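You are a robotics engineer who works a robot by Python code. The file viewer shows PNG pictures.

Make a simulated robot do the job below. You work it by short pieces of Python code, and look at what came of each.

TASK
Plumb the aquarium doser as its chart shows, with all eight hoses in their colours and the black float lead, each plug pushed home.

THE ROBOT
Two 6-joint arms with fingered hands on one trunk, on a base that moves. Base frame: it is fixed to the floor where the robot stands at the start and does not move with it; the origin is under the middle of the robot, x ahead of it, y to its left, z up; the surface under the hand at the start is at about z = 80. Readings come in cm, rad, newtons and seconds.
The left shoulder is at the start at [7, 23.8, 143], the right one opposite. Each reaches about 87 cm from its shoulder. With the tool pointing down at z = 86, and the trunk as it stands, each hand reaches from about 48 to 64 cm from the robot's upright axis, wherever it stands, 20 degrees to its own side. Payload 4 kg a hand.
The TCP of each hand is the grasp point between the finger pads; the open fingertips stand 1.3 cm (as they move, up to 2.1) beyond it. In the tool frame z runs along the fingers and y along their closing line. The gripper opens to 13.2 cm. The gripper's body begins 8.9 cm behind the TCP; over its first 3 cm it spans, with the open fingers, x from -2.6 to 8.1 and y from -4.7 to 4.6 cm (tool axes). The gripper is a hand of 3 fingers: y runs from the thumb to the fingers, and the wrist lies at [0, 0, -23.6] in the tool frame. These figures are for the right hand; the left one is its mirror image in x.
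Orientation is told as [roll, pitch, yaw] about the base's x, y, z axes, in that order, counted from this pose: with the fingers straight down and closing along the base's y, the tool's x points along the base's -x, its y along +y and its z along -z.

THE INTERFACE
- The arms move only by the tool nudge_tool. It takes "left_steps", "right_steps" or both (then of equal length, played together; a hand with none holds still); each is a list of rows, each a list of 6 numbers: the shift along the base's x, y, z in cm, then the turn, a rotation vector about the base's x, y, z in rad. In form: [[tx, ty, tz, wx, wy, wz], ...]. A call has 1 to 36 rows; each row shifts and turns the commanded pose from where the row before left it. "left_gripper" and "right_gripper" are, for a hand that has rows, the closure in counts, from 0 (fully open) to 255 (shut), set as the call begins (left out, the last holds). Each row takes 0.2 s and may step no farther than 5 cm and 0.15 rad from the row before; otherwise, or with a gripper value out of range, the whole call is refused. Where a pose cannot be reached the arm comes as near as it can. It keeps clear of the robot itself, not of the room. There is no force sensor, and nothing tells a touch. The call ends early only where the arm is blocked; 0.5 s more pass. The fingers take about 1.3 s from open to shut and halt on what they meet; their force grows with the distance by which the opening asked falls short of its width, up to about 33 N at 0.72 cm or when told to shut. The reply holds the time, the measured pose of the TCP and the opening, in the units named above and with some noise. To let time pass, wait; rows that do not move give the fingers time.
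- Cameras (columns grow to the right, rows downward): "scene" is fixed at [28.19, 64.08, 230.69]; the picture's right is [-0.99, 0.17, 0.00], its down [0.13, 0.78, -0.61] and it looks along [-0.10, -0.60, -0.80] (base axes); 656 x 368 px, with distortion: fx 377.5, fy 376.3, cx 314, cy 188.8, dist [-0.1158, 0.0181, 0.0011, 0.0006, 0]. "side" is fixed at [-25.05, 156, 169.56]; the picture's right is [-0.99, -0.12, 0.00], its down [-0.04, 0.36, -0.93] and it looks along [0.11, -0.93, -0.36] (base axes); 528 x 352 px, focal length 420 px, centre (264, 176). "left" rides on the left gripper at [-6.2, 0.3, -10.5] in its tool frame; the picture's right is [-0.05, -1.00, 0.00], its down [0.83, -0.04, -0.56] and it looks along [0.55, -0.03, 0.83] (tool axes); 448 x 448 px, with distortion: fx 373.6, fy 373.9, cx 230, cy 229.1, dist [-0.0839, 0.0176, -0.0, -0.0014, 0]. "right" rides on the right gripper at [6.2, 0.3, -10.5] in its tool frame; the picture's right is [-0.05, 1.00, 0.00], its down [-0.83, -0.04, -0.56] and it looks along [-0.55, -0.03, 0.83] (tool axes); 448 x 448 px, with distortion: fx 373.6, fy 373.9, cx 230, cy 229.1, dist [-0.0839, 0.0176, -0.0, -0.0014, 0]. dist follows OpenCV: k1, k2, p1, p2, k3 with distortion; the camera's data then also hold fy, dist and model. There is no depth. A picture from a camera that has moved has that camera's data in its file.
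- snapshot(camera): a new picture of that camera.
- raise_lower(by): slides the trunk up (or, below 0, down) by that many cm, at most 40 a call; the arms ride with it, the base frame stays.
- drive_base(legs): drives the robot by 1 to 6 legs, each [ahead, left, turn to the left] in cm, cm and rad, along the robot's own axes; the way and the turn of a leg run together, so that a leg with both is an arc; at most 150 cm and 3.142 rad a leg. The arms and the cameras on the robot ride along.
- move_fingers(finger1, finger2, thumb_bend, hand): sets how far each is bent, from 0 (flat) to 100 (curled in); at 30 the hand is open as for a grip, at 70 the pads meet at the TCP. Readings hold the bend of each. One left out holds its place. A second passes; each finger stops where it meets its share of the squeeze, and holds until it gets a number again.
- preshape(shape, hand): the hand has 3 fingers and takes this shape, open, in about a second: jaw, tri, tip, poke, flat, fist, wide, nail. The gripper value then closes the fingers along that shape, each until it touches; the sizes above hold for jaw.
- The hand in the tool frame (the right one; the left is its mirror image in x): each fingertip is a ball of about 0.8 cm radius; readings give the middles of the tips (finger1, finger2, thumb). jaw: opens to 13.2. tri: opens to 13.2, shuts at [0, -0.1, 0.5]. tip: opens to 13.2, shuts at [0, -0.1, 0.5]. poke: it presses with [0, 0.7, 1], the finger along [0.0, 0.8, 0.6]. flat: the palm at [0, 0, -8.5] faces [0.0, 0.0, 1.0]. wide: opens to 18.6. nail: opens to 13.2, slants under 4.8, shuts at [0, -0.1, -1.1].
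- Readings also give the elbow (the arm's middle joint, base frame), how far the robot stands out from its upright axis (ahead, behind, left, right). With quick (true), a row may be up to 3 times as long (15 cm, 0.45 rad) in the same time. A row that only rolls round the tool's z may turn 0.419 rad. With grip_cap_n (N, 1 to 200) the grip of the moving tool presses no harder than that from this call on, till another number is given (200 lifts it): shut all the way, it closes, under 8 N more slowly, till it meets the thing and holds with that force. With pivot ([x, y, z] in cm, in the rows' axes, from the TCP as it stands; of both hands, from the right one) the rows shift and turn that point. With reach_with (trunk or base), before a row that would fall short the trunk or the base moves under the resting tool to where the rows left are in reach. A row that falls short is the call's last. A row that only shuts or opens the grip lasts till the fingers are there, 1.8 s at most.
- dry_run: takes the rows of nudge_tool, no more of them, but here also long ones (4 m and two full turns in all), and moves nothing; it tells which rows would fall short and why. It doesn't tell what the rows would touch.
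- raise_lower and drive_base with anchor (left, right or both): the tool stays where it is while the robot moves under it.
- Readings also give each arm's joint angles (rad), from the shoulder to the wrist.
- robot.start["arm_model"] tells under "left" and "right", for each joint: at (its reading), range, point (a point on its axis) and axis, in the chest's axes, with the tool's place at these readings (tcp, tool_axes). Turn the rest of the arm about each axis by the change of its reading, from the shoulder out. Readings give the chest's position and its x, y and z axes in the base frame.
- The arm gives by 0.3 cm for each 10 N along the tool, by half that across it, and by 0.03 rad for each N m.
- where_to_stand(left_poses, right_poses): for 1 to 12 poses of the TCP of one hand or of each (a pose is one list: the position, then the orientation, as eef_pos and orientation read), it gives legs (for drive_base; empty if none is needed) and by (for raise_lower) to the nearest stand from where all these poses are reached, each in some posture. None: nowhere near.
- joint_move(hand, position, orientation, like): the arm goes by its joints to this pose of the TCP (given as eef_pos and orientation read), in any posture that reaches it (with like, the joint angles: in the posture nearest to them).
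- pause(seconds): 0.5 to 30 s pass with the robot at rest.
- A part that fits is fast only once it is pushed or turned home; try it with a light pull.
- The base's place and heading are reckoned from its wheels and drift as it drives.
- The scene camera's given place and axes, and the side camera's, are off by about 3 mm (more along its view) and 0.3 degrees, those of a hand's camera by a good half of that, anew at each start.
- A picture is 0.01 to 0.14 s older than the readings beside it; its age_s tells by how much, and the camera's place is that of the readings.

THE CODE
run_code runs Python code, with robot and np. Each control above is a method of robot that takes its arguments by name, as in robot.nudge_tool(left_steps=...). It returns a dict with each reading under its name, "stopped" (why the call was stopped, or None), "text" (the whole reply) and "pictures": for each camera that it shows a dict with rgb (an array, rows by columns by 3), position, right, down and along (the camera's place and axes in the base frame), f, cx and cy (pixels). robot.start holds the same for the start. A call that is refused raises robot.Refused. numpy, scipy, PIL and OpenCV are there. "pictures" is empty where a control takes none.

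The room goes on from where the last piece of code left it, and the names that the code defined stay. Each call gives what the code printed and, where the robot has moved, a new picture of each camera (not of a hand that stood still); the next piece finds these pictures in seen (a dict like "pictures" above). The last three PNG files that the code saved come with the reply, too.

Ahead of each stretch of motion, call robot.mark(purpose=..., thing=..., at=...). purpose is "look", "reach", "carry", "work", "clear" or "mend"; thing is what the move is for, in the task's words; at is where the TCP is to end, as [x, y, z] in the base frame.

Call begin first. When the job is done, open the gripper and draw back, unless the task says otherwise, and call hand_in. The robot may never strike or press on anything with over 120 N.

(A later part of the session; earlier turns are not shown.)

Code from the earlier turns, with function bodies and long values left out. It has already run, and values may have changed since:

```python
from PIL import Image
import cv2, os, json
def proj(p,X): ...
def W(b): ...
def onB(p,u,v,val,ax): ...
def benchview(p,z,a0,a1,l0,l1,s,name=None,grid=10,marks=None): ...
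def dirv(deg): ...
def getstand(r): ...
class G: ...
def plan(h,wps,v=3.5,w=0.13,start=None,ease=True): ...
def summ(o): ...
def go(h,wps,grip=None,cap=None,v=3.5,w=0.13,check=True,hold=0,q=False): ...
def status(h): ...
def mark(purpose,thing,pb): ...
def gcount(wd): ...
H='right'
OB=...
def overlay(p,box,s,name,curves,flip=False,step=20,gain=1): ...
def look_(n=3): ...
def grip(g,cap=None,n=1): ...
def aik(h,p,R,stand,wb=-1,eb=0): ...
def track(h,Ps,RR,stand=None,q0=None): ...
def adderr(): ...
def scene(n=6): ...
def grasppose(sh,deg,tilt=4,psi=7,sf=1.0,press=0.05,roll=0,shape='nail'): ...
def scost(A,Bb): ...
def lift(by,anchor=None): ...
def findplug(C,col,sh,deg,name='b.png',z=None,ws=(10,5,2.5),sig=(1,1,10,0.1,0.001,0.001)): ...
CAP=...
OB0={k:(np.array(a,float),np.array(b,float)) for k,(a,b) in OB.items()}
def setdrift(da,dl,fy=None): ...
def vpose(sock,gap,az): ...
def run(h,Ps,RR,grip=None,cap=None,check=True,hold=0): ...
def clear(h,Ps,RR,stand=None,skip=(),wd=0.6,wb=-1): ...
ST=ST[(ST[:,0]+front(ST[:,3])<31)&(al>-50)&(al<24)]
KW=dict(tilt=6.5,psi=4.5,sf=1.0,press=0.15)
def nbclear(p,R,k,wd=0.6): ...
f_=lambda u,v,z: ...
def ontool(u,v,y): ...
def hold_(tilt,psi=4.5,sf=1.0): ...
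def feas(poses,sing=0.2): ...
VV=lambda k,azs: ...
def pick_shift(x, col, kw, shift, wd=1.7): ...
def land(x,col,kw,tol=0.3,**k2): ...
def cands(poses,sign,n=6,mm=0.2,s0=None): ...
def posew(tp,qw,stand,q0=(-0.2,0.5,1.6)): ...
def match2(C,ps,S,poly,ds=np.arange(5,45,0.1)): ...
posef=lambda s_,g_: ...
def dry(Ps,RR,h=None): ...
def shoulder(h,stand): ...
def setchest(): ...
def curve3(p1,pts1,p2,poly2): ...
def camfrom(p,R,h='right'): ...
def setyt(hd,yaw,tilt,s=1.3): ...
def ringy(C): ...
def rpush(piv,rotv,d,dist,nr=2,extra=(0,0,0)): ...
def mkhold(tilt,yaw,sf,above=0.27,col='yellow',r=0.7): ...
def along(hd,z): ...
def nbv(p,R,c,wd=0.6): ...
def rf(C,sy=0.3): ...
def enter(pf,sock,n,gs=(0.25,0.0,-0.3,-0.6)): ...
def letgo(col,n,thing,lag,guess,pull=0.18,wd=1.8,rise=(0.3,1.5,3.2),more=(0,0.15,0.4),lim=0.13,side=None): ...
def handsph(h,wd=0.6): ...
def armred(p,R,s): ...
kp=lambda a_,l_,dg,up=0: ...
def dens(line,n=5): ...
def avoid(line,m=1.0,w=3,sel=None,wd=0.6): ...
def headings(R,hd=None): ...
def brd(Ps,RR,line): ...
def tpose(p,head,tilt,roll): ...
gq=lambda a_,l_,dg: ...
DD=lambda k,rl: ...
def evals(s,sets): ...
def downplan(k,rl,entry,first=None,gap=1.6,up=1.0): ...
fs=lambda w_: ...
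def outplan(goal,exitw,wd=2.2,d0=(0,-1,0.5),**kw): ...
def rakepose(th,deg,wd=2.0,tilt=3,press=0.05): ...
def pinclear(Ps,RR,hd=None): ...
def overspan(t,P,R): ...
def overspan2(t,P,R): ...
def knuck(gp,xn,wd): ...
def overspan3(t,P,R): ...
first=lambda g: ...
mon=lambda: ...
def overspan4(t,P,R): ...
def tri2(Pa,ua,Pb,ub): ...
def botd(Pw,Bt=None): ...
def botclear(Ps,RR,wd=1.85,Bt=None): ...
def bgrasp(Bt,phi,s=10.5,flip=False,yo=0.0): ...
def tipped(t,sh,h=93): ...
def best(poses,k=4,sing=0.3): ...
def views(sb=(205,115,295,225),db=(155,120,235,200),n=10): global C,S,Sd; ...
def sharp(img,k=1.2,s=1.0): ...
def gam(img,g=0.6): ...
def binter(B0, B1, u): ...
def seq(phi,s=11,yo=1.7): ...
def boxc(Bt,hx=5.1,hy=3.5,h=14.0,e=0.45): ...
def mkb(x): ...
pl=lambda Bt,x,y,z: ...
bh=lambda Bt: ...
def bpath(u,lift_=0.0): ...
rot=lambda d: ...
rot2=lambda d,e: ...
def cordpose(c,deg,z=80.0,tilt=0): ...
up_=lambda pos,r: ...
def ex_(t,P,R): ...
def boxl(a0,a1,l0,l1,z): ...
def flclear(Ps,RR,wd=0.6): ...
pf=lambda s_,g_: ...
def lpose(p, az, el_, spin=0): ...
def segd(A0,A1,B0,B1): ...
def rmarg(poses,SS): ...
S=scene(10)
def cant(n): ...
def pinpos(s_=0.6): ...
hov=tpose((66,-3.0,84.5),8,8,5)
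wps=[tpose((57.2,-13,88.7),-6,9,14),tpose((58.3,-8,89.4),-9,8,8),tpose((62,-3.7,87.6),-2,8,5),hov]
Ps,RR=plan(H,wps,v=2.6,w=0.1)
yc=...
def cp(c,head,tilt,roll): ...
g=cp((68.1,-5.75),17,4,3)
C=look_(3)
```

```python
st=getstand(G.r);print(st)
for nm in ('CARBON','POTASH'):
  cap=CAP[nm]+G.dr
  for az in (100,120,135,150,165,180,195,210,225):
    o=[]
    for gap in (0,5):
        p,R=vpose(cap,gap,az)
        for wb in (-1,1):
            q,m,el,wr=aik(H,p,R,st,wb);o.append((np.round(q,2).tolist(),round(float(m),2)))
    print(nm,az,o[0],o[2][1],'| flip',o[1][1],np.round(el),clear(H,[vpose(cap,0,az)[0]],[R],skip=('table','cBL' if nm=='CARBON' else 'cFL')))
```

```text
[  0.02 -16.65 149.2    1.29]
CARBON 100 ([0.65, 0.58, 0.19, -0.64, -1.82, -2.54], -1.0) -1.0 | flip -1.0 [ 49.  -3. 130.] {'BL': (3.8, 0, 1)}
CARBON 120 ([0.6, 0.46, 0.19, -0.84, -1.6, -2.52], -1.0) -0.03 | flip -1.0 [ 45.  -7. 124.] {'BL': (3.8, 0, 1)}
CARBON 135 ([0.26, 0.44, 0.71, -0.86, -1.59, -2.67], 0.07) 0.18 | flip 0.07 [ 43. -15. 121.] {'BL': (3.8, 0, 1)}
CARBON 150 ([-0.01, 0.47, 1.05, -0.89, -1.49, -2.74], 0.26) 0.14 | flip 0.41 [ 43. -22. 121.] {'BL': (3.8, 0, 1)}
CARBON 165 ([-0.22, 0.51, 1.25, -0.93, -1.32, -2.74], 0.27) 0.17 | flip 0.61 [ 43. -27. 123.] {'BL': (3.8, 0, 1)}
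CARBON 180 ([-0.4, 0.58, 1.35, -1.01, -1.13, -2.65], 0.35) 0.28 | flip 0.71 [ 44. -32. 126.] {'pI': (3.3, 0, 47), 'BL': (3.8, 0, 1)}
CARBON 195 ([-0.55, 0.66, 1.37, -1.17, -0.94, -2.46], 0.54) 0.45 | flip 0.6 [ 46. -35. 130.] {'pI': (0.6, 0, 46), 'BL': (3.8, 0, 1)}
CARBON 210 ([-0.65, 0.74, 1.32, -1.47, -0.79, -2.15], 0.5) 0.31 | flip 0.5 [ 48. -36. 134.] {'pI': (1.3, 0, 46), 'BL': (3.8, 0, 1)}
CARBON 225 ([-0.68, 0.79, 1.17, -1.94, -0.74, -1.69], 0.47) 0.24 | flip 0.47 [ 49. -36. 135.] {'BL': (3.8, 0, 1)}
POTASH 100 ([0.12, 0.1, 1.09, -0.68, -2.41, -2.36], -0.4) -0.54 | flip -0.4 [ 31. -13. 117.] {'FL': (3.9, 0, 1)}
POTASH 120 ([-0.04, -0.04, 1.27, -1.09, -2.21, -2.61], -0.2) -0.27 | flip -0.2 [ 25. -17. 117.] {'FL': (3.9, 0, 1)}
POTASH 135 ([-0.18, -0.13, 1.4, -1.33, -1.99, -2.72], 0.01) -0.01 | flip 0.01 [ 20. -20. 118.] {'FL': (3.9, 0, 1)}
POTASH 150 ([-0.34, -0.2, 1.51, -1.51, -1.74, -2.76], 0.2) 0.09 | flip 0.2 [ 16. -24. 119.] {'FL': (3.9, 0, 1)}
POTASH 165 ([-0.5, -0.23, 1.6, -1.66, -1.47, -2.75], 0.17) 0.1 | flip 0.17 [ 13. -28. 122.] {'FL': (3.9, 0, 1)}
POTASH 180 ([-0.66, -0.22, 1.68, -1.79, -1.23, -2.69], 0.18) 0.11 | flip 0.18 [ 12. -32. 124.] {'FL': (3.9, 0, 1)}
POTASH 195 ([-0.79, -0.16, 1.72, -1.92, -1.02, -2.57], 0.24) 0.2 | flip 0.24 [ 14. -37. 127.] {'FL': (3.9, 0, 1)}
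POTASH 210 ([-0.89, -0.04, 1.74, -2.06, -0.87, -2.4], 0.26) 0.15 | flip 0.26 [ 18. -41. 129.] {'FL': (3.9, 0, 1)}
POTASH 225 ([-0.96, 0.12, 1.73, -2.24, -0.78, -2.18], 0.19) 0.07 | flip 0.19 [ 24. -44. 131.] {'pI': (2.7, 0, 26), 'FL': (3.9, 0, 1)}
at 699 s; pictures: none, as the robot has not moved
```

```python
Fsh=onB(S,184.8,313,80.69,2);Fr=onB(S,192,311.4,80.69,2);print(Fsh,Fr,np.degrees(np.arctan2(*(Fsh-Fr)[[1,0]])))
Fg=grasppose(Fsh+[1.3,-3.0,0],14,**KW)
cand={'Y(74,8,20)':grasppose([75.5,8.5,80.69],20,**KW),'Y(70,3,0)':grasppose([71,3,80.69],0,**KW),'Y(72,6,10)':grasppose([73,6,80.69],10,**KW),'F':Fg,'C165':vpose(CAP['CARBON']+G.dr,2,165),'C180':vpose(CAP['CARBON']+G.dr,2,180),'P180':vpose(CAP['POTASH']+G.dr,2,180),'P200':vpose(CAP['POTASH']+G.dr,2,200),'P150':vpose(CAP['POTASH']+G.dr,2,150)}
for z in (149.2,145,141,137):
    s_=np.array([st[0],st[1],z,st[3]]);print(z)
    for k,(p,R) in cand.items():
        q,m,el,wr=aik(H,p,R,s_,-1);print('   ',k,np.round(q,2).tolist(),round(float(m),2),np.round(el),clear(H,[p],[R],s_,skip=('table','cBL' if k[0]=='C' else 'x','BL' if k[0]=='C' else 'x','cFL' if k[0]=='P' else 'x','FL' if k[0]=='P' else 'x'),wd=2.4))
```

```text
[68.41 19.02 80.69] [65.54 18.25 80.69] 15.141065404631505
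149.2
    Y(74,8,20) [0.55, 0.61, 0.19, 0.63, -0.82, -1.47] -1.0 [ 49.  -6. 128.] {}
    Y(70,3,0) [0.34, 0.56, 0.42, 0.57, -0.84, -0.95] -0.22 [ 46. -10. 124.] {'BL': (2.4, 0, 18)}
    Y(72,6,10) [0.52, 0.57, 0.19, 0.59, -0.78, -1.25] -1.0 [ 48.  -6. 127.] {'BL': (2.7, 0, 18)}
    F [0.63, 0.47, 0.19, 0.4, -0.82, -1.14] -1.0 [ 46.  -2. 127.] {}
    C165 [-0.26, 0.55, 1.34, -0.88, -1.37, -2.78] 0.22 [ 41. -26. 122.] {}
    C180 [-0.45, 0.63, 1.44, -0.94, -1.18, -2.69] 0.32 [ 42. -30. 124.] {}
    P180 [-0.69, -0.25, 1.77, -1.79, -1.2, -2.74] 0.15 [ 14. -31. 123.] {}
    P200 [-0.87, -0.14, 1.82, -1.95, -0.94, -2.57] 0.27 [ 16. -37. 126.] {}
    P150 [-0.37, -0.21, 1.6, -1.54, -1.74, -2.82] 0.18 [ 17. -23. 119.] {}
145
    Y(74,8,20) [0.6, 0.61, 0.19, 0.58, -0.85, -1.44] -1.0 [ 49.  -5. 124.] {}
    Y(70,3,0) [0.13, 0.64, 0.84, 0.61, -1.03, -0.77] 0.2 [ 46. -16. 119.] {'BL': (2.4, 0, 18)}
    Y(72,6,10) [0.33, 0.61, 0.58, 0.59, -0.97, -1.07] -0.06 [ 47. -11. 121.] {'BL': (2.7, 0, 18)}
    F [0.68, 0.47, 0.19, 0.36, -0.86, -1.13] -1.0 [ 46.  -1. 124.] {}
    C165 [-0.34, 0.65, 1.52, -0.77, -1.47, -2.84] 0.16 [ 43. -28. 119.] {}
    C180 [-0.55, 0.75, 1.62, -0.8, -1.28, -2.73] 0.27 [ 45. -32. 123.] {'pI': (3.8, 0, 47)}
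    P180 [-0.76, -0.31, 1.94, -1.8, -1.15, -2.84] 0.1 [ 12. -32. 121.] {}
    P200 [-0.95, -0.17, 1.99, -1.91, -0.88, -2.67] 0.2 [ 15. -38. 124.] {}
    P150 [-0.42, -0.26, 1.77, -1.6, -1.72, -2.95] 0.05 [ 16. -24. 115.] {}
141
    Y(74,8,20) [0.41, 0.65, 0.58, 0.61, -1.05, -1.28] -0.06 [ 49. -10. 118.] {}
    Y(70,3,0) [0.03, 0.72, 1.06, 0.67, -1.14, -0.67] 0.42 [ 48. -19. 116.] {'BL': (2.4, 0, 18)}
    Y(72,6,10) [0.19, 0.68, 0.88, 0.64, -1.12, -0.95] 0.24 [ 48. -15. 117.] {'BL': (2.7, 0, 18)}
    F [0.48, 0.5, 0.64, 0.4, -1.11, -1.0] 0.0 [ 46.  -6. 117.] {}
    C165 [-0.41, 0.76, 1.67, -0.66, -1.57, -2.87] 0.13 [ 46. -29. 118.] {'pI': (3.6, 0, 48)}
    C180 [-0.65, 0.91, 1.76, -0.66, -1.4, -2.71] 0.29 [ 48. -33. 123.] {}
    P180 [-0.82, -0.38, 2.09, -1.82, -1.07, -2.93] 0.02 [  9. -32. 119.] {}
    P200 [-1.02, -0.21, 2.15, -1.89, -0.82, -2.75] 0.13 [ 13. -39. 122.] {}
    P150 [-0.45, -0.31, 1.92, -1.66, -1.69, -3.06] -0.06 [ 14. -24. 112.] {}
137
    Y(74,8,20) [0.28, 0.72, 0.85, 0.66, -1.19, -1.16] 0.21 [ 49. -14. 114.] {}
    Y(70,3,0) [-0.05, 0.81, 1.23, 0.74, -1.22, -0.58] 0.59 [ 49. -22. 114.] {'BL': (2.4, 0, 18), 'pI': (3.1, 0, 50)}
    Y(72,6,10) [0.1, 0.76, 1.07, 0.7, -1.22, -0.86] 0.43 [ 49. -18. 114.] {'BL': (2.7, 0, 18), 'pI': (2.8, 0, 50)}
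    F [0.39, 0.55, 0.89, 0.44, -1.27, -0.93] 0.25 [ 46.  -9. 112.] {}
    C165 [-0.48, 0.91, 1.8, -0.51, -1.68, -2.85] 0.15 [ 49. -30. 118.] {'pI': (3.5, 0, 48)}
    C180 [-0.79, 1.16, 1.89, -0.46, -1.55, -2.58] 0.36 [ 53. -32. 125.] {}
    P180 [-0.88, -0.49, 2.23, -1.86, -0.97, -3.0] -0.09 [  6. -32. 117.] {}
    P200 [-1.09, -0.28, 2.29, -1.87, -0.75, -2.84] 0.06 [ 11. -39. 120.] {}
    P150 [-0.47, -0.37, 2.05, -1.72, -1.65, 3.11] -0.11 [ 12. -24. 109.] {}
at 699 s; pictures: none, as the robot has not moved
```

```python
Yg=grasppose([72,4.5,80.69],5,**KW)
Mp=feas([Yg,Fg,(Fg[0]+[0,0,8],Fg[1])])
out=[]
for azc in (165,180,195):
    Mc=feas([vpose(CAP['CARBON']+G.dr,0,azc),vpose(CAP['CARBON']+G.dr,6,azc)])
    for azp in (150,180,210):
        Mq=feas([vpose(CAP['POTASH']+G.dr,0,azp),vpose(CAP['POTASH']+G.dr,6,azp)]);M=np.minimum(np.minimum(Mp,Mc),Mq);c=scost(st,ST)[0]
        j=np.argmin(c+300*np.clip(0.25-M,0,1));out.append((azc,azp,ST[j].tolist(),round(M[j],2),round(c[j]),round(M.max(),2)))
for o in out: print(o)
```

```text
(165, 150, [0.0, -13.0, 149.0, 1.5000000000000002], np.float64(-0.05), 25, np.float64(0.08))
(165, 180, [-2.0, 5.0, 149.0, 1.2000000000000002], np.float64(-0.05), 37, np.float64(0.05))
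(165, 210, [-2.0, -16.0, 139.0, 1.3000000000000003], np.float64(-0.05), 22, np.float64(-0.05))
(180, 150, [0.0, -13.0, 149.0, 1.5000000000000002], np.float64(-0.05), 25, np.float64(0.07))
(180, 180, [-2.0, 5.0, 149.0, 1.2000000000000002], np.float64(-0.05), 37, np.float64(0.05))
(180, 210, [0.0, -7.0, 149.0, 1.2000000000000002], np.float64(-0.05), 25, np.float64(-0.05))
(195, 150, [0.0, -13.0, 149.0, 1.5000000000000002], np.float64(-0.05), 25, np.float64(0.06))
(195, 180, [-2.0, 5.0, 149.0, 1.2000000000000002], np.float64(-0.05), 37, np.float64(0.02))
(195, 210, [0.0, -7.0, 149.0, 1.2000000000000002], np.float64(-0.05), 25, np.float64(-0.05))
at 699 s; pictures: none, as the robot has not moved
```

```python
grip(255,6)
mark('carry','yellow hose',(59.5,6,80.3))
p0,R0=G.cmd[H]
wps=[tpose((67.2,-4.6,80.9),19,4,2),tpose((63.5,0.8,81.4),22,4,0),tpose((60,5.5,81.2),16,4,0)]
Ps,RR=plan(H,wps,v=2.0,w=0.08);print(summ(track(H,Ps,RR)),clear(H,Ps,RR,skip=('table','doser')))
run(H,Ps,RR);status(H)
views((150,225,280,325),(70,160,190,250))
```

```text
t=700.4 right [68.01 -5.66 79.9 ] err [-0.1  0.1 -0. ] [-0.006, 0.004, 0.005] w 0.0 q [ 0.01  0.67  0.74  0.74 -0.92 -1.1 ] tips [[1.21, 0.41, -1.0], [-1.2, 0.6, -0.91], [-0.11, -0.98, -1.06]]
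rows 9 minmargin 0.20@0 maxstep 0.08 endq [ 0.05  0.5   1.    0.5  -1.07 -0.83] elbowz 121 {'dL': (2.0, 0, 18), 'BL': (2.2, 0, 18), 'cBL': (3.2, 0, 27), 'FL': (3.7, 6, 39)}
t=702.9 right [60.13  5.52 81.  ] err [ 0.13  0.02 -0.2 ] [-0.007, 0.01, 0.002] w 0.0 q [ 0.06  0.51  0.98  0.51 -1.07 -0.84] tips [[1.21, 0.41, -1.0], [-1.23, 0.49, -0.98], [-0.05, -0.91, -1.12]]
at 703 s; pictures: scene, right, side, a.png, b.png
```

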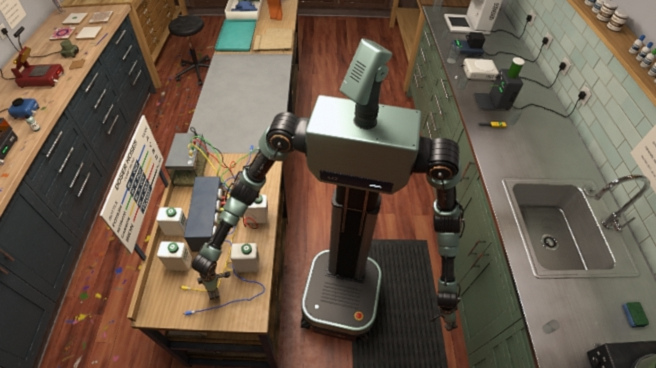

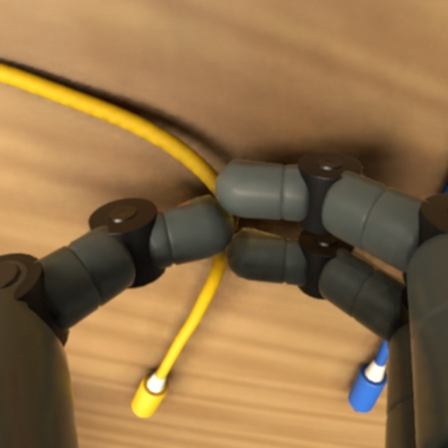

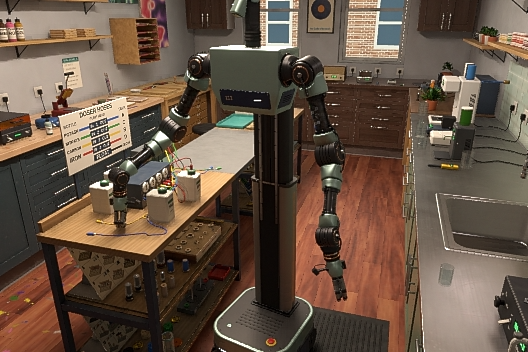

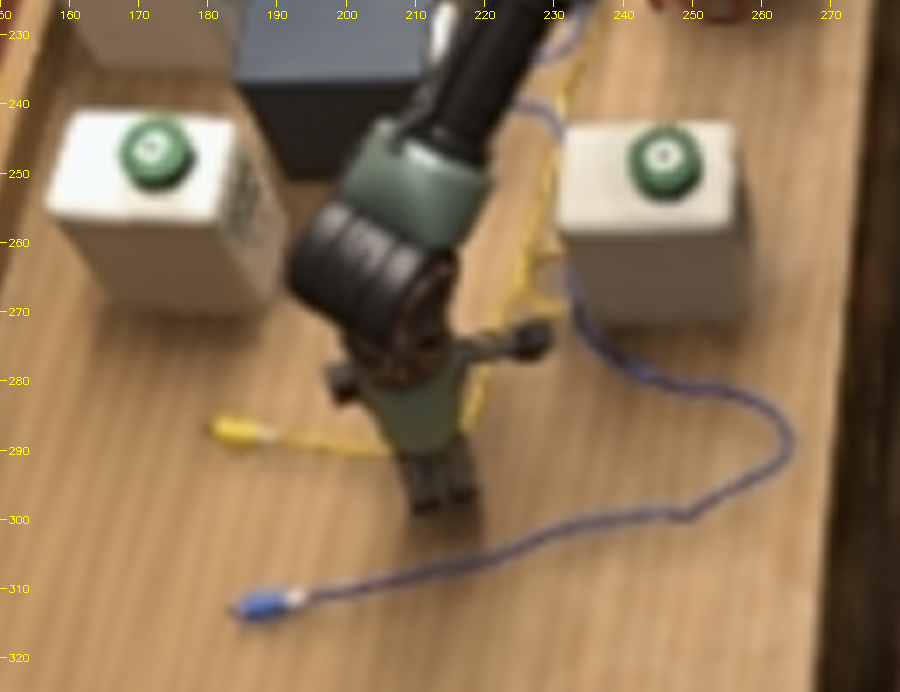

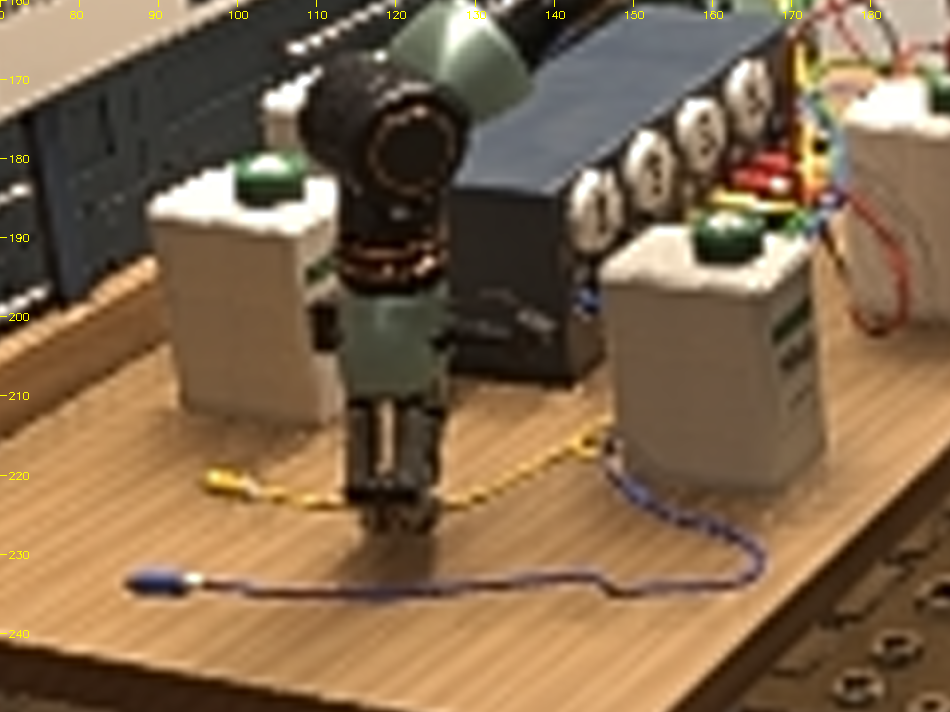

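```python
sh=onB(C,143,409,80.69,2);rr=onB(C,154,388,80.69,2);dg=np.degrees(np.arctan2(*(sh-rr)[[1,0]]));print(sh,rr,dg)
fs=onB(C,361,402,80.69,2);fr=onB(C,373,377,80.69,2);print(fs,fr,np.degrees(np.arctan2(*(fs-fr)[[1,0]])))
gp=grasppose(sh,dg,**KW);Fg=grasppose(fs,15,**KW)
for z in (141,139):
    s_=np.array([st[0],st[1],z,st[3]])
    for p,R in (gp,Fg): q,m,el,wr=aik(H,p,R,s_,-1);print(z,np.round(q,2).tolist(),round(float(m),2),clear(H,[p],[R],s_,skip=('table',),wd=2.4))
```

```text
[75.56  3.69 80.69] [72.95  4.09 80.69] -8.697490847048657
[72.02 15.98 80.69] [69.35 15.38 80.69] 12.759102488090923
141 [0.27, 0.7, 0.73, 0.63, -1.1, -0.71] 0.09 {'BL': (1.0, 0, 18)}
141 [0.64, 0.51, 0.35, 0.39, -1.0, -1.13] -0.29 {}
139 [0.21, 0.73, 0.85, 0.66, -1.16, -0.66] 0.21 {'BL': (1.0, 0, 18)}
139 [0.53, 0.54, 0.6, 0.42, -1.13, -1.07] -0.04 {}
at 703 s; pictures: none, as the robot has not moved
```

```python
p0,R0=G.cmd[H]
go(H,[tpose((58.2,6.6,80.3),14,4,0)],v=1.2,q=True)
mark('clear','yellow hose',(60,6,84))
p0,R0=G.cmd[H]
run(H,np.array([p0+[0,0,0.1],p0+[0,0,0.8],p0+[0.8,0,2.6],p0+[3,-0.3,4.2]]),np.array([R0]*4),grip=gcount(2.4));status(H)
mark('reach','yellow hose plug for CARBON',(70,5,80))
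lift(-11,'right');print(setchest())
C=look_(4);overlay(C,np.array([0,0,448,448]),2,'a.png',[])
```

```text
t=705.1 right [61.32  6.05 84.56] err [ 0.12 -0.25  0.06] [-0.008, 0.003, 0.005] w 2.31 q [ 0.03  0.56  1.11  0.54 -1.17 -0.76] tips [[1.13, 1.99, -1.1], [-1.12, 2.04, -1.05], [0.0, -2.16, -1.15]]
t=707.3 right [61.34  6.05 84.61] err [ 0.14 -0.25  0.11] [-0.008, 0.003, 0.006] w 2.31 q [-0.12  0.8   1.53  0.73 -1.39 -0.55] tips [[1.13, 1.99, -1.1], [-1.12, 2.04, -1.05], [0.0, -2.16, -1.15]]
[  0.02 -16.65 138.25   1.29]
[  0.16  -1.87 138.32]
at 707 s; pictures: scene, right, left, side, a.png
```

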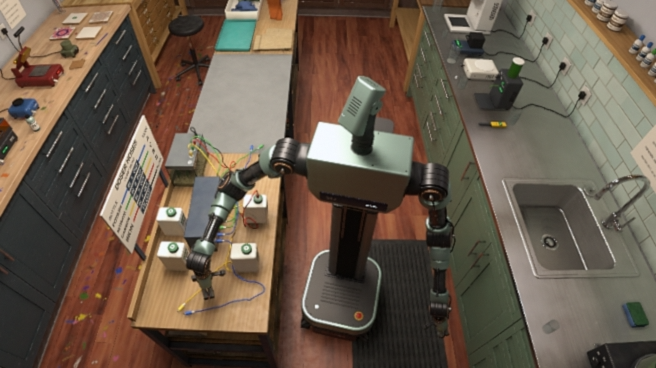

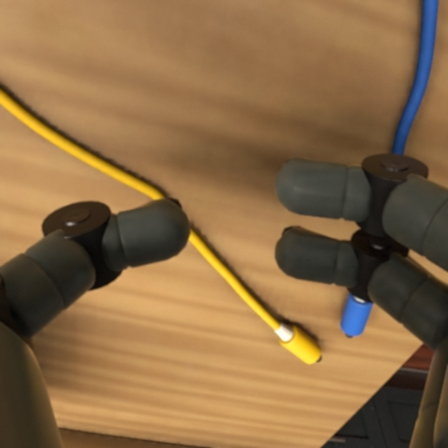

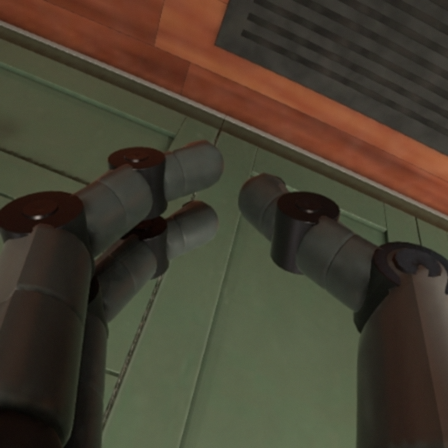

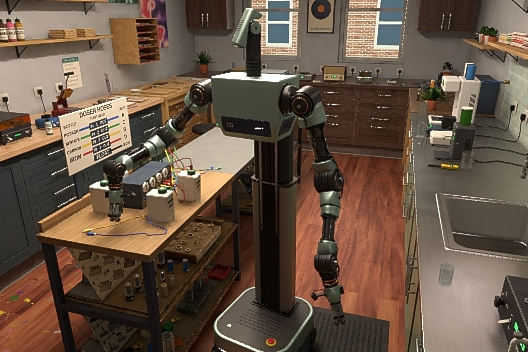

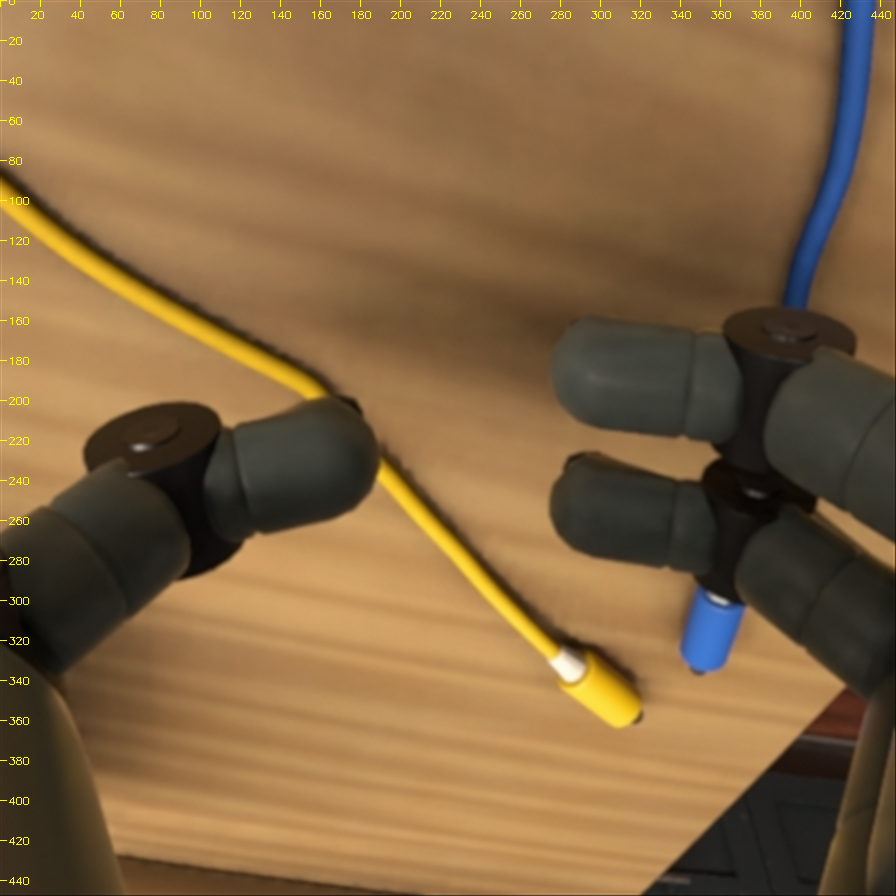

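```python
adderr()
C=look_(6)
sh=onB(C,313,355,80.69,2);rr=onB(C,288,334,80.69,2);dg=np.degrees(np.arctan2(*(sh-rr)[[1,0]]));xy=findplug(C,'yellow',sh,dg,name=None)
fs=onB(C,351,327,80.69,2);fr=onB(C,359,298,80.69,2);xb=findplug(C,'blue',fs,np.degrees(np.arctan2(*(fs-fr)[[1,0]])),name=None)
gp=grasppose([xy[0],xy[1],80.69],xy[2],**KW);gb=grasppose([xb[0],xb[1],80.69],xb[2],**KW)
for g,xn in ((gp,xb),(gb,xy)):
    q,m,el,wr=aik(H,g[0],g[1],getstand(G.r),-1);print(g[0],np.round(q,2).tolist(),round(float(m),2),knuck(g,xn,2.4))
views((150,225,280,325),(70,160,190,250));benchview(S,80.4,33,92,-22,26,16,'c.png',grid=5);pass
```

```text
plug [74.13 14.   52.64  0.62  2.64 80.69] rms 0.43 38
plug [70.88 15.43 11.4   0.69  2.64 80.69] rms 0.20 38
[72.84 12.43 79.83] [0.51, 0.63, 0.56, 0.6, -1.11, -1.86] -0.08 (np.float64(-0.44), array([-1.2 ,  3.05, -1.5 ,  0.8 ]))
[68.81 15.05 79.83] [0.44, 0.55, 0.76, 0.43, -1.21, -0.94] 0.12 (np.float64(1.43), array([ 0.  , -4.45, -1.8 ,  0.95]))
at 707 s; pictures: a.png, b.png, c.png
```

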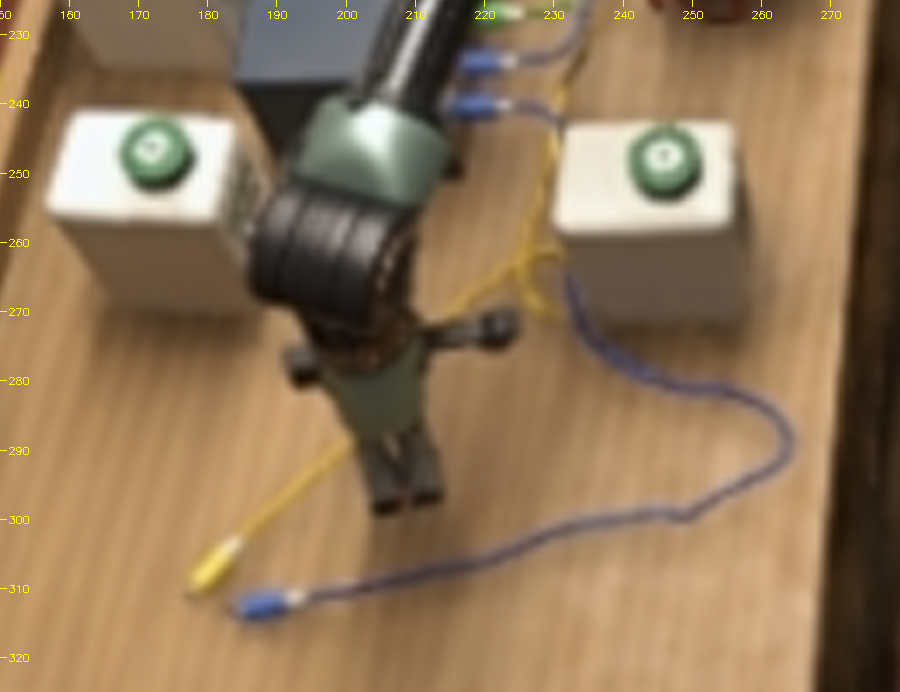

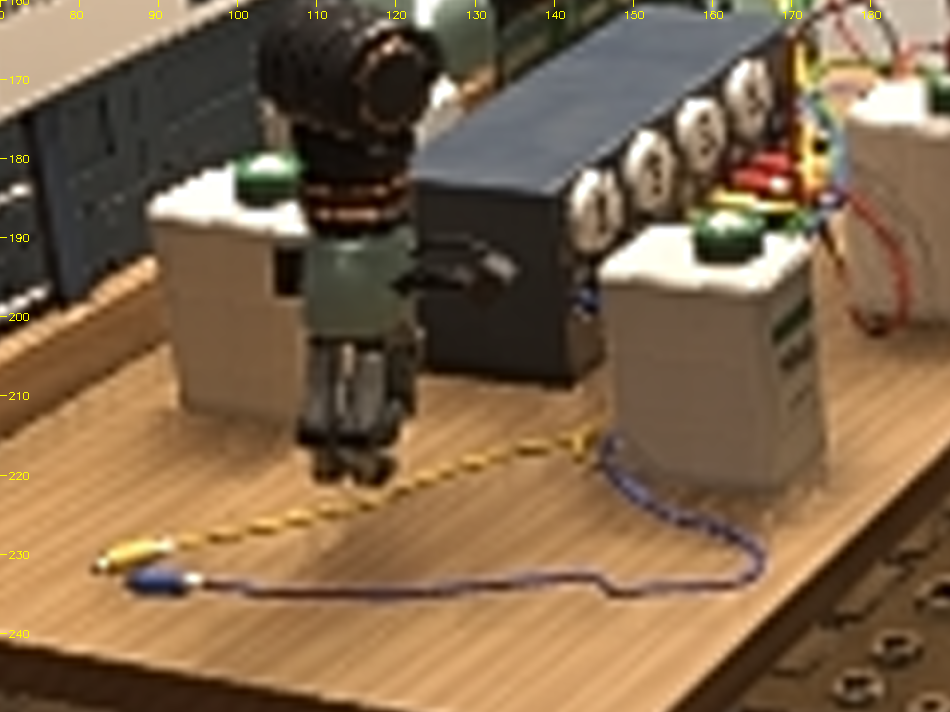

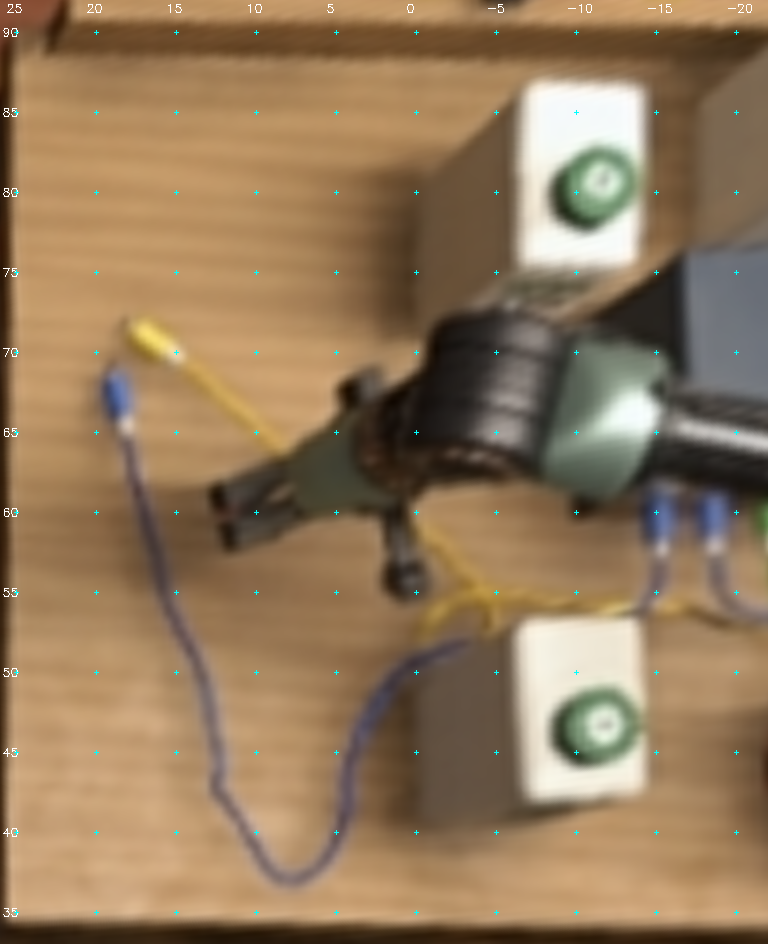

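```python
st=getstand(G.r)
OB0['pP']=(np.array([39,-7,94.]),np.array([51,8,107.]));setdrift(0.9,-3.0)
My=feas([gp,(gp[0]+[0,0,8],gp[1])])
hd0=G.hold
for azc in (195,210,225,240):
    Mc=feas([vpose(CAP['CARBON']+G.dr,0,azc),vpose(CAP['CARBON']+G.dr,6,azc)]);M=np.minimum(My,Mc);c=scost(np.array([0,-16.6,149,1.29]),ST)[0]
    for j in np.argsort(c+300*np.clip(0.25-M,0,1))[:2]: print(azc,ST[j].round(2).tolist(),round(M[j],2),round(c[j]),np.round(aik(H,*gp,ST[j],-1)[0],2).tolist(),np.round(aik(H,*vpose(CAP['CARBON']+G.dr,0,azc),ST[j],-1)[0],2).tolist())
del OB0['pP'];del OB['pP']
for azp in (150,180,195,210,225):
    Mq=feas([vpose(CAP['POTASH']+G.dr,0,azp),vpose(CAP['POTASH']+G.dr,5,azp)]);c=scost(st,ST)[0]
    for j in np.argsort(c+300*np.clip(0.2-Mq,0,1))[:2]: print('P',azp,ST[j].round(2).tolist(),round(Mq[j],2),round(c[j]),np.round(aik(H,*vpose(CAP['POTASH']+G.dr,0,azp),ST[j],-1)[0],2).tolist())
```

```text
195 [6.0, 2.0, 149.0, 1.6] -0.05 39 [-0.6, 0.82, 0.85, 1.55, -0.53, -1.94] [-1.16, 0.51, 1.24, -1.3, -1.22, -1.73]
195 [0.0, -16.0, 139.0, 1.4] -0.05 40 [0.26, 0.78, 0.7, 0.83, -1.08, -1.79] [-1.2, 1.29, 1.79, -0.59, -1.44, -2.13]
210 [2.0, -16.0, 139.0, 1.3] -0.05 22 [0.35, 0.65, 0.75, 0.65, -1.14, -1.76] [-1.2, 1.29, 1.78, -0.91, -1.27, -2.12]
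210 [0.0, -16.0, 139.0, 1.3] -0.08 21 [0.47, 0.65, 0.56, 0.64, -1.09, -1.86] [-1.2, 1.32, 1.73, -0.9, -1.24, -2.07]
225 [2.0, 20.0, 144.0, 0.8] 0.08 73 [0.26, 0.58, 0.76, 0.69, -1.06, -2.25] [-0.6, 0.97, 0.82, -2.72, -1.02, -0.95]
225 [2.0, 17.0, 144.0, 0.8] 0.07 70 [0.32, 0.54, 0.74, 0.62, -1.07, -2.22] [-0.64, 0.98, 0.95, -2.65, -0.92, -1.03]
240 [4.0, -4.0, 149.0, 1.3] -0.05 28 [0.14, 0.64, 0.59, 0.86, -0.84, -1.95] [-0.83, 0.77, 0.84, -2.44, -1.14, -1.18]
240 [4.0, -1.0, 149.0, 1.3] -0.05 31 [0.03, 0.68, 0.68, 0.93, -0.83, -1.94] [-0.8, 0.75, 0.71, -2.49, -1.23, -1.11]
P 150 [-14.0, -22.0, 129.0, 1.2] 0.18 50 [-0.06, 0.06, 1.95, -1.4, -1.8, 2.79]
P 150 [-12.0, 14.0, 139.0, 0.9] 0.19 52 [-0.85, 0.51, 2.08, -1.01, -1.62, -2.81]
P 180 [-14.0, -7.0, 139.0, 1.2] 0.14 32 [-0.91, 0.45, 2.11, -1.16, -1.4, -2.83]
P 180 [-12.0, -7.0, 149.0, 1.3] 0.2 51 [-0.82, 0.24, 1.73, -1.35, -1.3, -2.57]
P 195 [-12.0, -16.0, 149.0, 1.3] 0.21 48 [-0.74, 0.24, 1.71, -1.49, -1.08, -2.63]
P 195 [-12.0, -13.0, 149.0, 1.3] 0.22 48 [-0.81, 0.26, 1.72, -1.5, -1.09, -2.56]
P 210 [-14.0, -4.0, 139.0, 0.8] 0.2 44 [-0.82, 0.63, 2.03, -1.42, -0.6, -2.74]
P 210 [-14.0, -19.0, 139.0, 1.2] 0.15 30 [-0.87, 0.56, 2.07, -1.27, -0.96, -2.83]
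P 225 [-14.0, -25.0, 139.0, 1.2] 0.22 32 [-0.81, 0.68, 2.01, -1.3, -0.74, -2.77]
P 225 [-14.0, -16.0, 139.0, 1.0] 0.2 34 [-0.82, 0.71, 2.01, -1.46, -0.58, -2.65]
at 707 s; pictures: none, as the robot has not moved
```

```python
def nearest(Ms,s_,thr=0.15):
    # cheapest chain of stands through feasibility maps
    cur=np.array([s_]);cost=np.zeros(1);back=[];sets=[]
    for M in Ms:
        i=np.where(M>min(thr,M.max()-0.03))[0]
        if len(i)>1500: i=i[np.argsort(scost(s_,ST[i])[0])[:1500]]
        Cc=scost(cur,ST[i])+cost[:,None];b=Cc.argmin(0);cost=Cc.min(0)+40*np.clip(0.3-M[i],0,1);back.append(b);sets.append(i);cur=ST[i]
    j=cost.argmin();tot=cost[j];out=[]
    for b,i,M in zip(back[::-1],sets[::-1],Ms[::-1]): out.append((ST[i[j]].round(2).tolist(),round(float(M[i[j]]),2)));j=b[j]
    return round(float(tot)),out[::-1]
MF=feas([gb,(gb[0]+[0,0,8],gb[1])]);MY0=feas([gp,(gp[0]+[0,0,8],gp[1])])
MP={az:feas([vpose(CAP['POTASH']+G.dr,0,az),vpose(CAP['POTASH']+G.dr,5,az)]) for az in (120,150,180,210)}
MC0={az:feas([vpose(CAP['CARBON']+G.dr,0,az),vpose(CAP['CARBON']+G.dr,5,az)]) for az in (135,150,165,180,210)}
OB0['pP']=(np.array([39,-7,94.]),np.array([51,8,107.]));setdrift(0.9,-3.0)
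MC1={az:feas([vpose(CAP['CARBON']+G.dr,0,az),vpose(CAP['CARBON']+G.dr,5,az)]) for az in (135,150,165,180,210,225)}
del OB0['pP'];del OB['pP']
print({k:v.max().round(2) for k,v in MP.items()},{k:v.max().round(2) for k,v in MC0.items()},{k:v.max().round(2) for k,v in MC1.items()})
for azp in (150,180,210):
    for azc in (150,210,225): print('A',azp,azc,nearest([MP[azp],My,MC1[azc]],st))
for azc in (135,150,180):
    for azp in (150,180,210): print('B',azc,azp,nearest([MY0,MC0[azc],MF,MP[azp]],st))
```

```text
{120: np.float64(0.3), 150: np.float64(0.33), 180: np.float64(0.41), 210: np.float64(0.37)} {135: np.float64(0.49), 150: np.float64(0.48), 165: np.float64(0.46), 180: np.float64(0.34), 210: np.float64(0.4)} {135: np.float64(0.15), 150: np.float64(-0.05), 165: np.float64(-0.05), 180: np.float64(-0.05), 210: np.float64(0.33), 225: np.float64(0.36)}
A 150 150 (117, [([-10.0, 11.0, 139.0, 1.0], 0.16), ([0.0, 11.0, 139.0, 1.1], 0.19), ([2.0, 11.0, 139.0, 1.2], -0.05)])
A 150 210 (112, [([-8.0, 2.0, 144.0, 1.2], 0.16), ([2.0, 2.0, 144.0, 1.2], 0.26), ([0.0, -7.0, 144.0, 1.0], 0.3)])
A 150 225 (109, [([-8.0, 2.0, 144.0, 1.2], 0.16), ([2.0, 5.0, 144.0, 1.1], 0.23), ([0.0, 5.0, 149.0, 1.1], 0.17)])
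A 180 150 (116, [([-12.0, -10.0, 144.0, 1.3], 0.17), ([4.0, -4.0, 144.0, 1.3], 0.33), ([4.0, -4.0, 134.0, 1.3], -0.06)])
A 180 210 (109, [([-12.0, -10.0, 144.0, 1.3], 0.17), ([4.0, -7.0, 144.0, 1.3], 0.26), ([2.0, -13.0, 144.0, 1.1], 0.31)])
A 180 225 (112, [([-12.0, -10.0, 144.0, 1.3], 0.17), ([2.0, 2.0, 144.0, 1.1], 0.18), ([0.0, 2.0, 149.0, 1.1], 0.18)])
A 210 150 (108, [([-10.0, -31.0, 134.0, 1.2], 0.17), ([4.0, -22.0, 134.0, 1.5], 0.19), ([4.0, -22.0, 134.0, 1.5], -0.06)])
A 210 210 (104, [([-8.0, -16.0, 144.0, 1.2], 0.16), ([4.0, -7.0, 144.0, 1.3], 0.26), ([2.0, -13.0, 144.0, 1.1], 0.31)])
A 210 225 (107, [([-8.0, -16.0, 144.0, 1.2], 0.16), ([4.0, -7.0, 144.0, 1.3], 0.26), ([2.0, -16.0, 144.0, 1.1], 0.26)])
B 135 150 (69, [([-2.0, 2.0, 139.0, 1.2], 0.27), ([-4.0, 2.0, 139.0, 1.2], 0.16), ([-6.0, 2.0, 139.0, 1.2], 0.27), ([-8.0, 2.0, 144.0, 1.2], 0.16)])
B 135 180 (84, [([-2.0, 5.0, 139.0, 1.1], 0.25), ([-4.0, 5.0, 139.0, 1.1], 0.2), ([-4.0, 5.0, 139.0, 1.1], 0.38), ([-14.0, 8.0, 139.0, 0.8], 0.15)])
B 135 210 (82, [([-2.0, 2.0, 139.0, 1.2], 0.27), ([-4.0, 2.0, 139.0, 1.2], 0.16), ([-4.0, 2.0, 139.0, 1.2], 0.39), ([-12.0, -7.0, 139.0, 0.9], 0.15)])
B 150 150 (73, [([0.0, 2.0, 139.0, 1.1], 0.33), ([0.0, 2.0, 139.0, 1.1], 0.23), ([0.0, 2.0, 139.0, 1.1], 0.53), ([-10.0, 11.0, 139.0, 1.0], 0.16)])
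B 150 180 (79, [([2.0, -10.0, 139.0, 1.3], 0.33), ([2.0, -10.0, 144.0, 1.3], 0.19), ([2.0, -10.0, 144.0, 1.3], 0.22), ([-12.0, -10.0, 144.0, 1.3], 0.17)])
B 150 210 (72, [([2.0, -7.0, 139.0, 1.2], 0.33), ([0.0, -7.0, 139.0, 1.2], 0.16), ([0.0, -7.0, 139.0, 1.2], 0.38), ([-12.0, -7.0, 139.0, 0.9], 0.15)])
B 180 150 (77, [([2.0, -7.0, 139.0, 1.1], 0.22), ([2.0, -7.0, 139.0, 1.1], 0.22), ([2.0, -7.0, 139.0, 1.1], 0.38), ([-10.0, 11.0, 139.0, 1.0], 0.16)])
B 180 180 (75, [([4.0, -13.0, 139.0, 1.3], 0.35), ([4.0, -13.0, 144.0, 1.3], 0.31), ([4.0, -13.0, 144.0, 1.3], 0.21), ([-12.0, -10.0, 144.0, 1.3], 0.17)])
B 180 210 (72, [([2.0, -7.0, 139.0, 1.1], 0.22), ([2.0, -7.0, 139.0, 1.1], 0.22), ([2.0, -7.0, 139.0, 1.1], 0.38), ([-12.0, -7.0, 139.0, 0.9], 0.15)])
at 707 s; pictures: none, as the robot has not moved
```

```python
for az in (150,165,180,195):
    print(az,[(np.round(aik(H,*vpose(CAP['CARBON']+G.dr,g_,az),st,-1)[0],2).tolist()) for g_ in (0,5)])
c0=np.array([xy[0],xy[1],0])-dirv(xy[2])*6.4
g=cp(c0,xy[2],4,0);print(g[0],np.round(aik(H,g[0],g[1],st,-1)[0],2))
hov=(g[0]+[0,0,3.2]-dirv(xy[2])*0.8,g[1])
Ps,RR=plan(H,[hov],v=2.5,w=0.12);print(summ(track(H,Ps,RR)),clear(H,Ps,RR,skip=('table',),wd=2.4),dry(Ps,RR))
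mark('reach','yellow hose',g[0])
run(H,Ps,RR,grip=gcount(1.9));status(H)
C=look_(4);overlay(C,np.array([0,0,448,448]),2,'a.png',[])
```

```text
150 [[-0.19, 0.67, 1.53, -0.67, -1.75, -2.95], [-0.24, 0.81, 1.69, -0.55, -1.87, -2.99]]
165 [[-0.42, 0.78, 1.69, -0.64, -1.59, -2.87], [-0.51, 0.99, 1.85, -0.44, -1.73, -2.83]]
180 [[-0.66, 0.94, 1.79, -0.63, -1.42, -2.7], [-0.9, 1.35, 1.95, -0.31, -1.62, -2.44]]
195 [[-0.93, 1.15, 1.81, -0.7, -1.3, -2.43], [-1.19, 1.57, 1.97, -0.42, -1.58, -2.16]]
[70.2   9.04 79.82] [ 0.27  0.68  0.87  0.67 -1.22 -1.64]
rows 7 minmargin 0.45@6 maxstep 0.17 endq [ 0.17  0.75  1.07  0.74 -1.3  -1.54] elbowz 115 {'pI': (3.7, 1, 50)} True
t=709.7 right [69.9   8.06 83.05] err [ 0.18 -0.34  0.03] [-0.008, 0.005, 0.003] w 1.88 q [ 0.16  0.77  1.07  0.76 -1.3  -1.54] tips [[1.21, 1.81, -0.98], [-1.2, 1.79, -1.05], [0.04, -1.91, -1.17]]
at 710 s; pictures: scene, right, side, a.png
```

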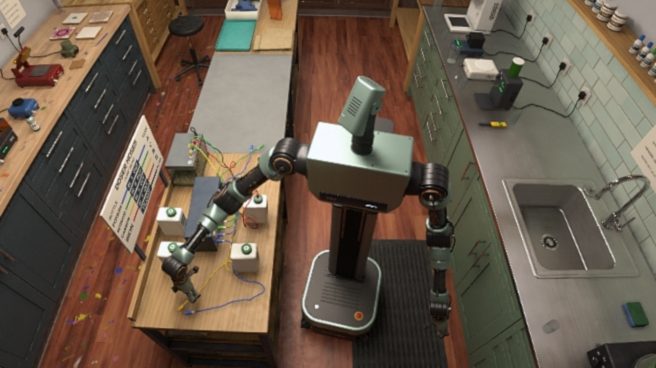

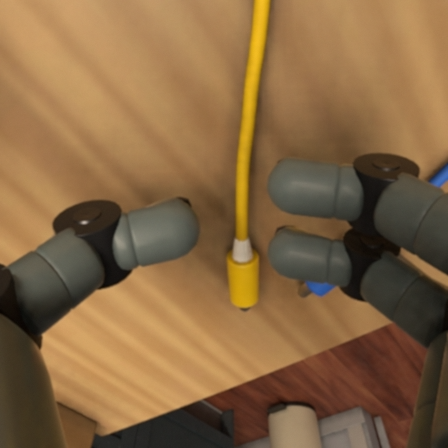

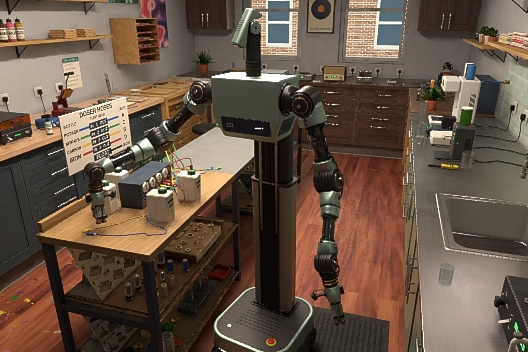

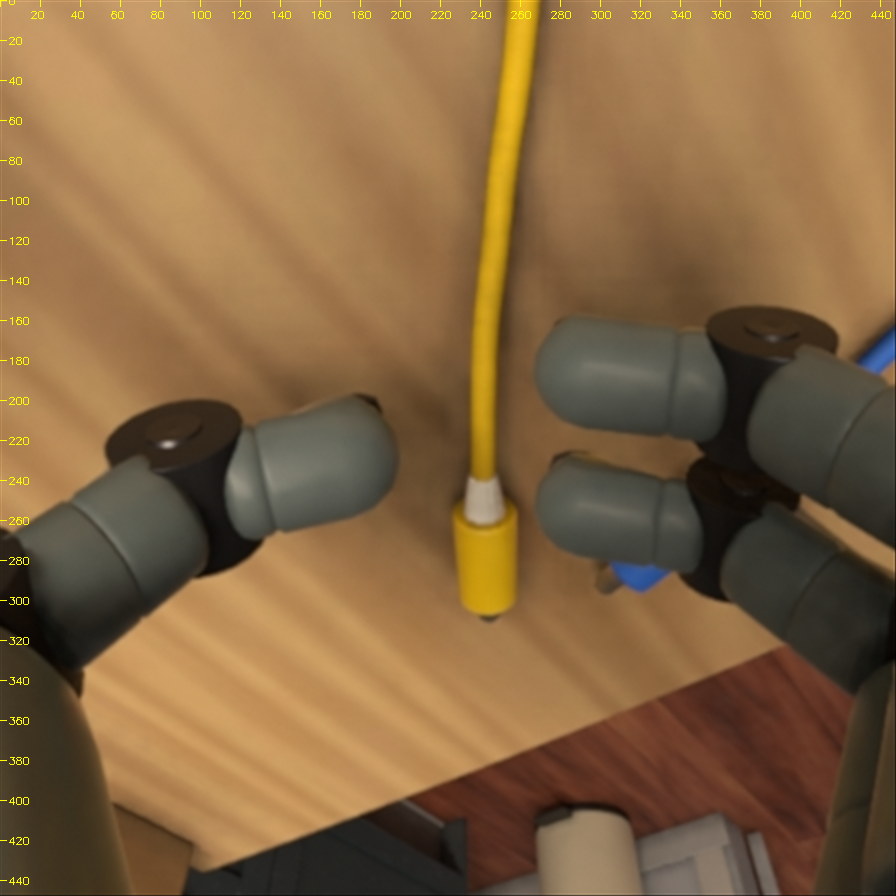

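```python
adderr();C=look_(4)
xy=findplug(C,'yellow',xy,xy[2],name=None)
yc=np.array([onB(C,u,v,80.35,2) for u,v in [(260,0),(249,100),(242,170),(241.5,200),(242,235)]]);print(np.round(yc,2))
d_=dirv(xy[2]);al=(yc-[xy[0],xy[1],0])@d_;print(al)
c0=np.array([np.interp(-6.3,al,yc[:,0]),np.interp(-6.3,al,yc[:,1]),0]);g=cp(c0,xy[2]+1,4,0);print(g[0],knuck(g,xb,1.9))
go(H,[(g[0]+[0,0,1.0],g[1]),g],v=1.6,w=0.08);Cd=look_(2)
grip(255,6)
mark('carry','yellow hose',g[0]-d_*5)
go(H,[(g[0]-d_*2+[0,0,0.35],g[1]),(g[0]-d_*5.2+[0,0,0.2],g[1])],v=1.3)
C=look_(3);Image.fromarray(cv2.resize(np.hstack([Cd['rgb'],C['rgb']]),None,fx=1.6,fy=1.6)).save('a.png')
S=scene(6);overlay(S,np.array((150,225,280,325)),7,'b.png',[],step=10)
```

```text
plug [73.8  13.83 53.03  0.69  2.64 80.69] rms 0.36 38
[[65.56  4.43 80.35]
 [67.72  6.6  80.35]
 [69.62  8.55 80.35]
 [70.51  9.61 80.35]
 [71.64 11.04 80.35]]
[-12.47  -9.43  -6.73  -5.35  -3.53]
[69.82  9.07 79.81] (np.float64(1.55), array([-1.2 ,  3.9 , -1.9 ,  0.95]))
t=711.0 right [70.    8.79 79.77] err [ 0.18 -0.28 -0.04] [-0.009, 0.003, -0.001] w 1.88 q [ 0.26  0.69  0.89  0.68 -1.23 -1.65] tips [[1.21, 1.81, -0.98], [-1.2, 1.79, -1.05], [0.04, -1.91, -1.17]]
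t=712.3 right [69.95  8.82 79.8 ] err [ 0.13 -0.26 -0.01] [-0.009, 0.003, -0.001] w 0.0 q [ 0.26  0.69  0.89  0.68 -1.23 -1.65] tips [[1.16, 0.49, -1.06], [-1.2, 0.41, -0.9], [-0.06, -1.2, -1.05]]
t=714.1 right [66.98  4.75 80.14] err [ 0.28 -0.16  0.13] [-0.007, 0.002, -0.0] w 0.0 q [-0.01  0.78  1.18  0.8  -1.22 -1.5 ] tips [[1.16, 0.49, -1.06], [-1.2, 0.43, -0.98], [-0.04, -0.98, -1.06]]
at 714 s; pictures: scene, right, side, a.png, b.png
```

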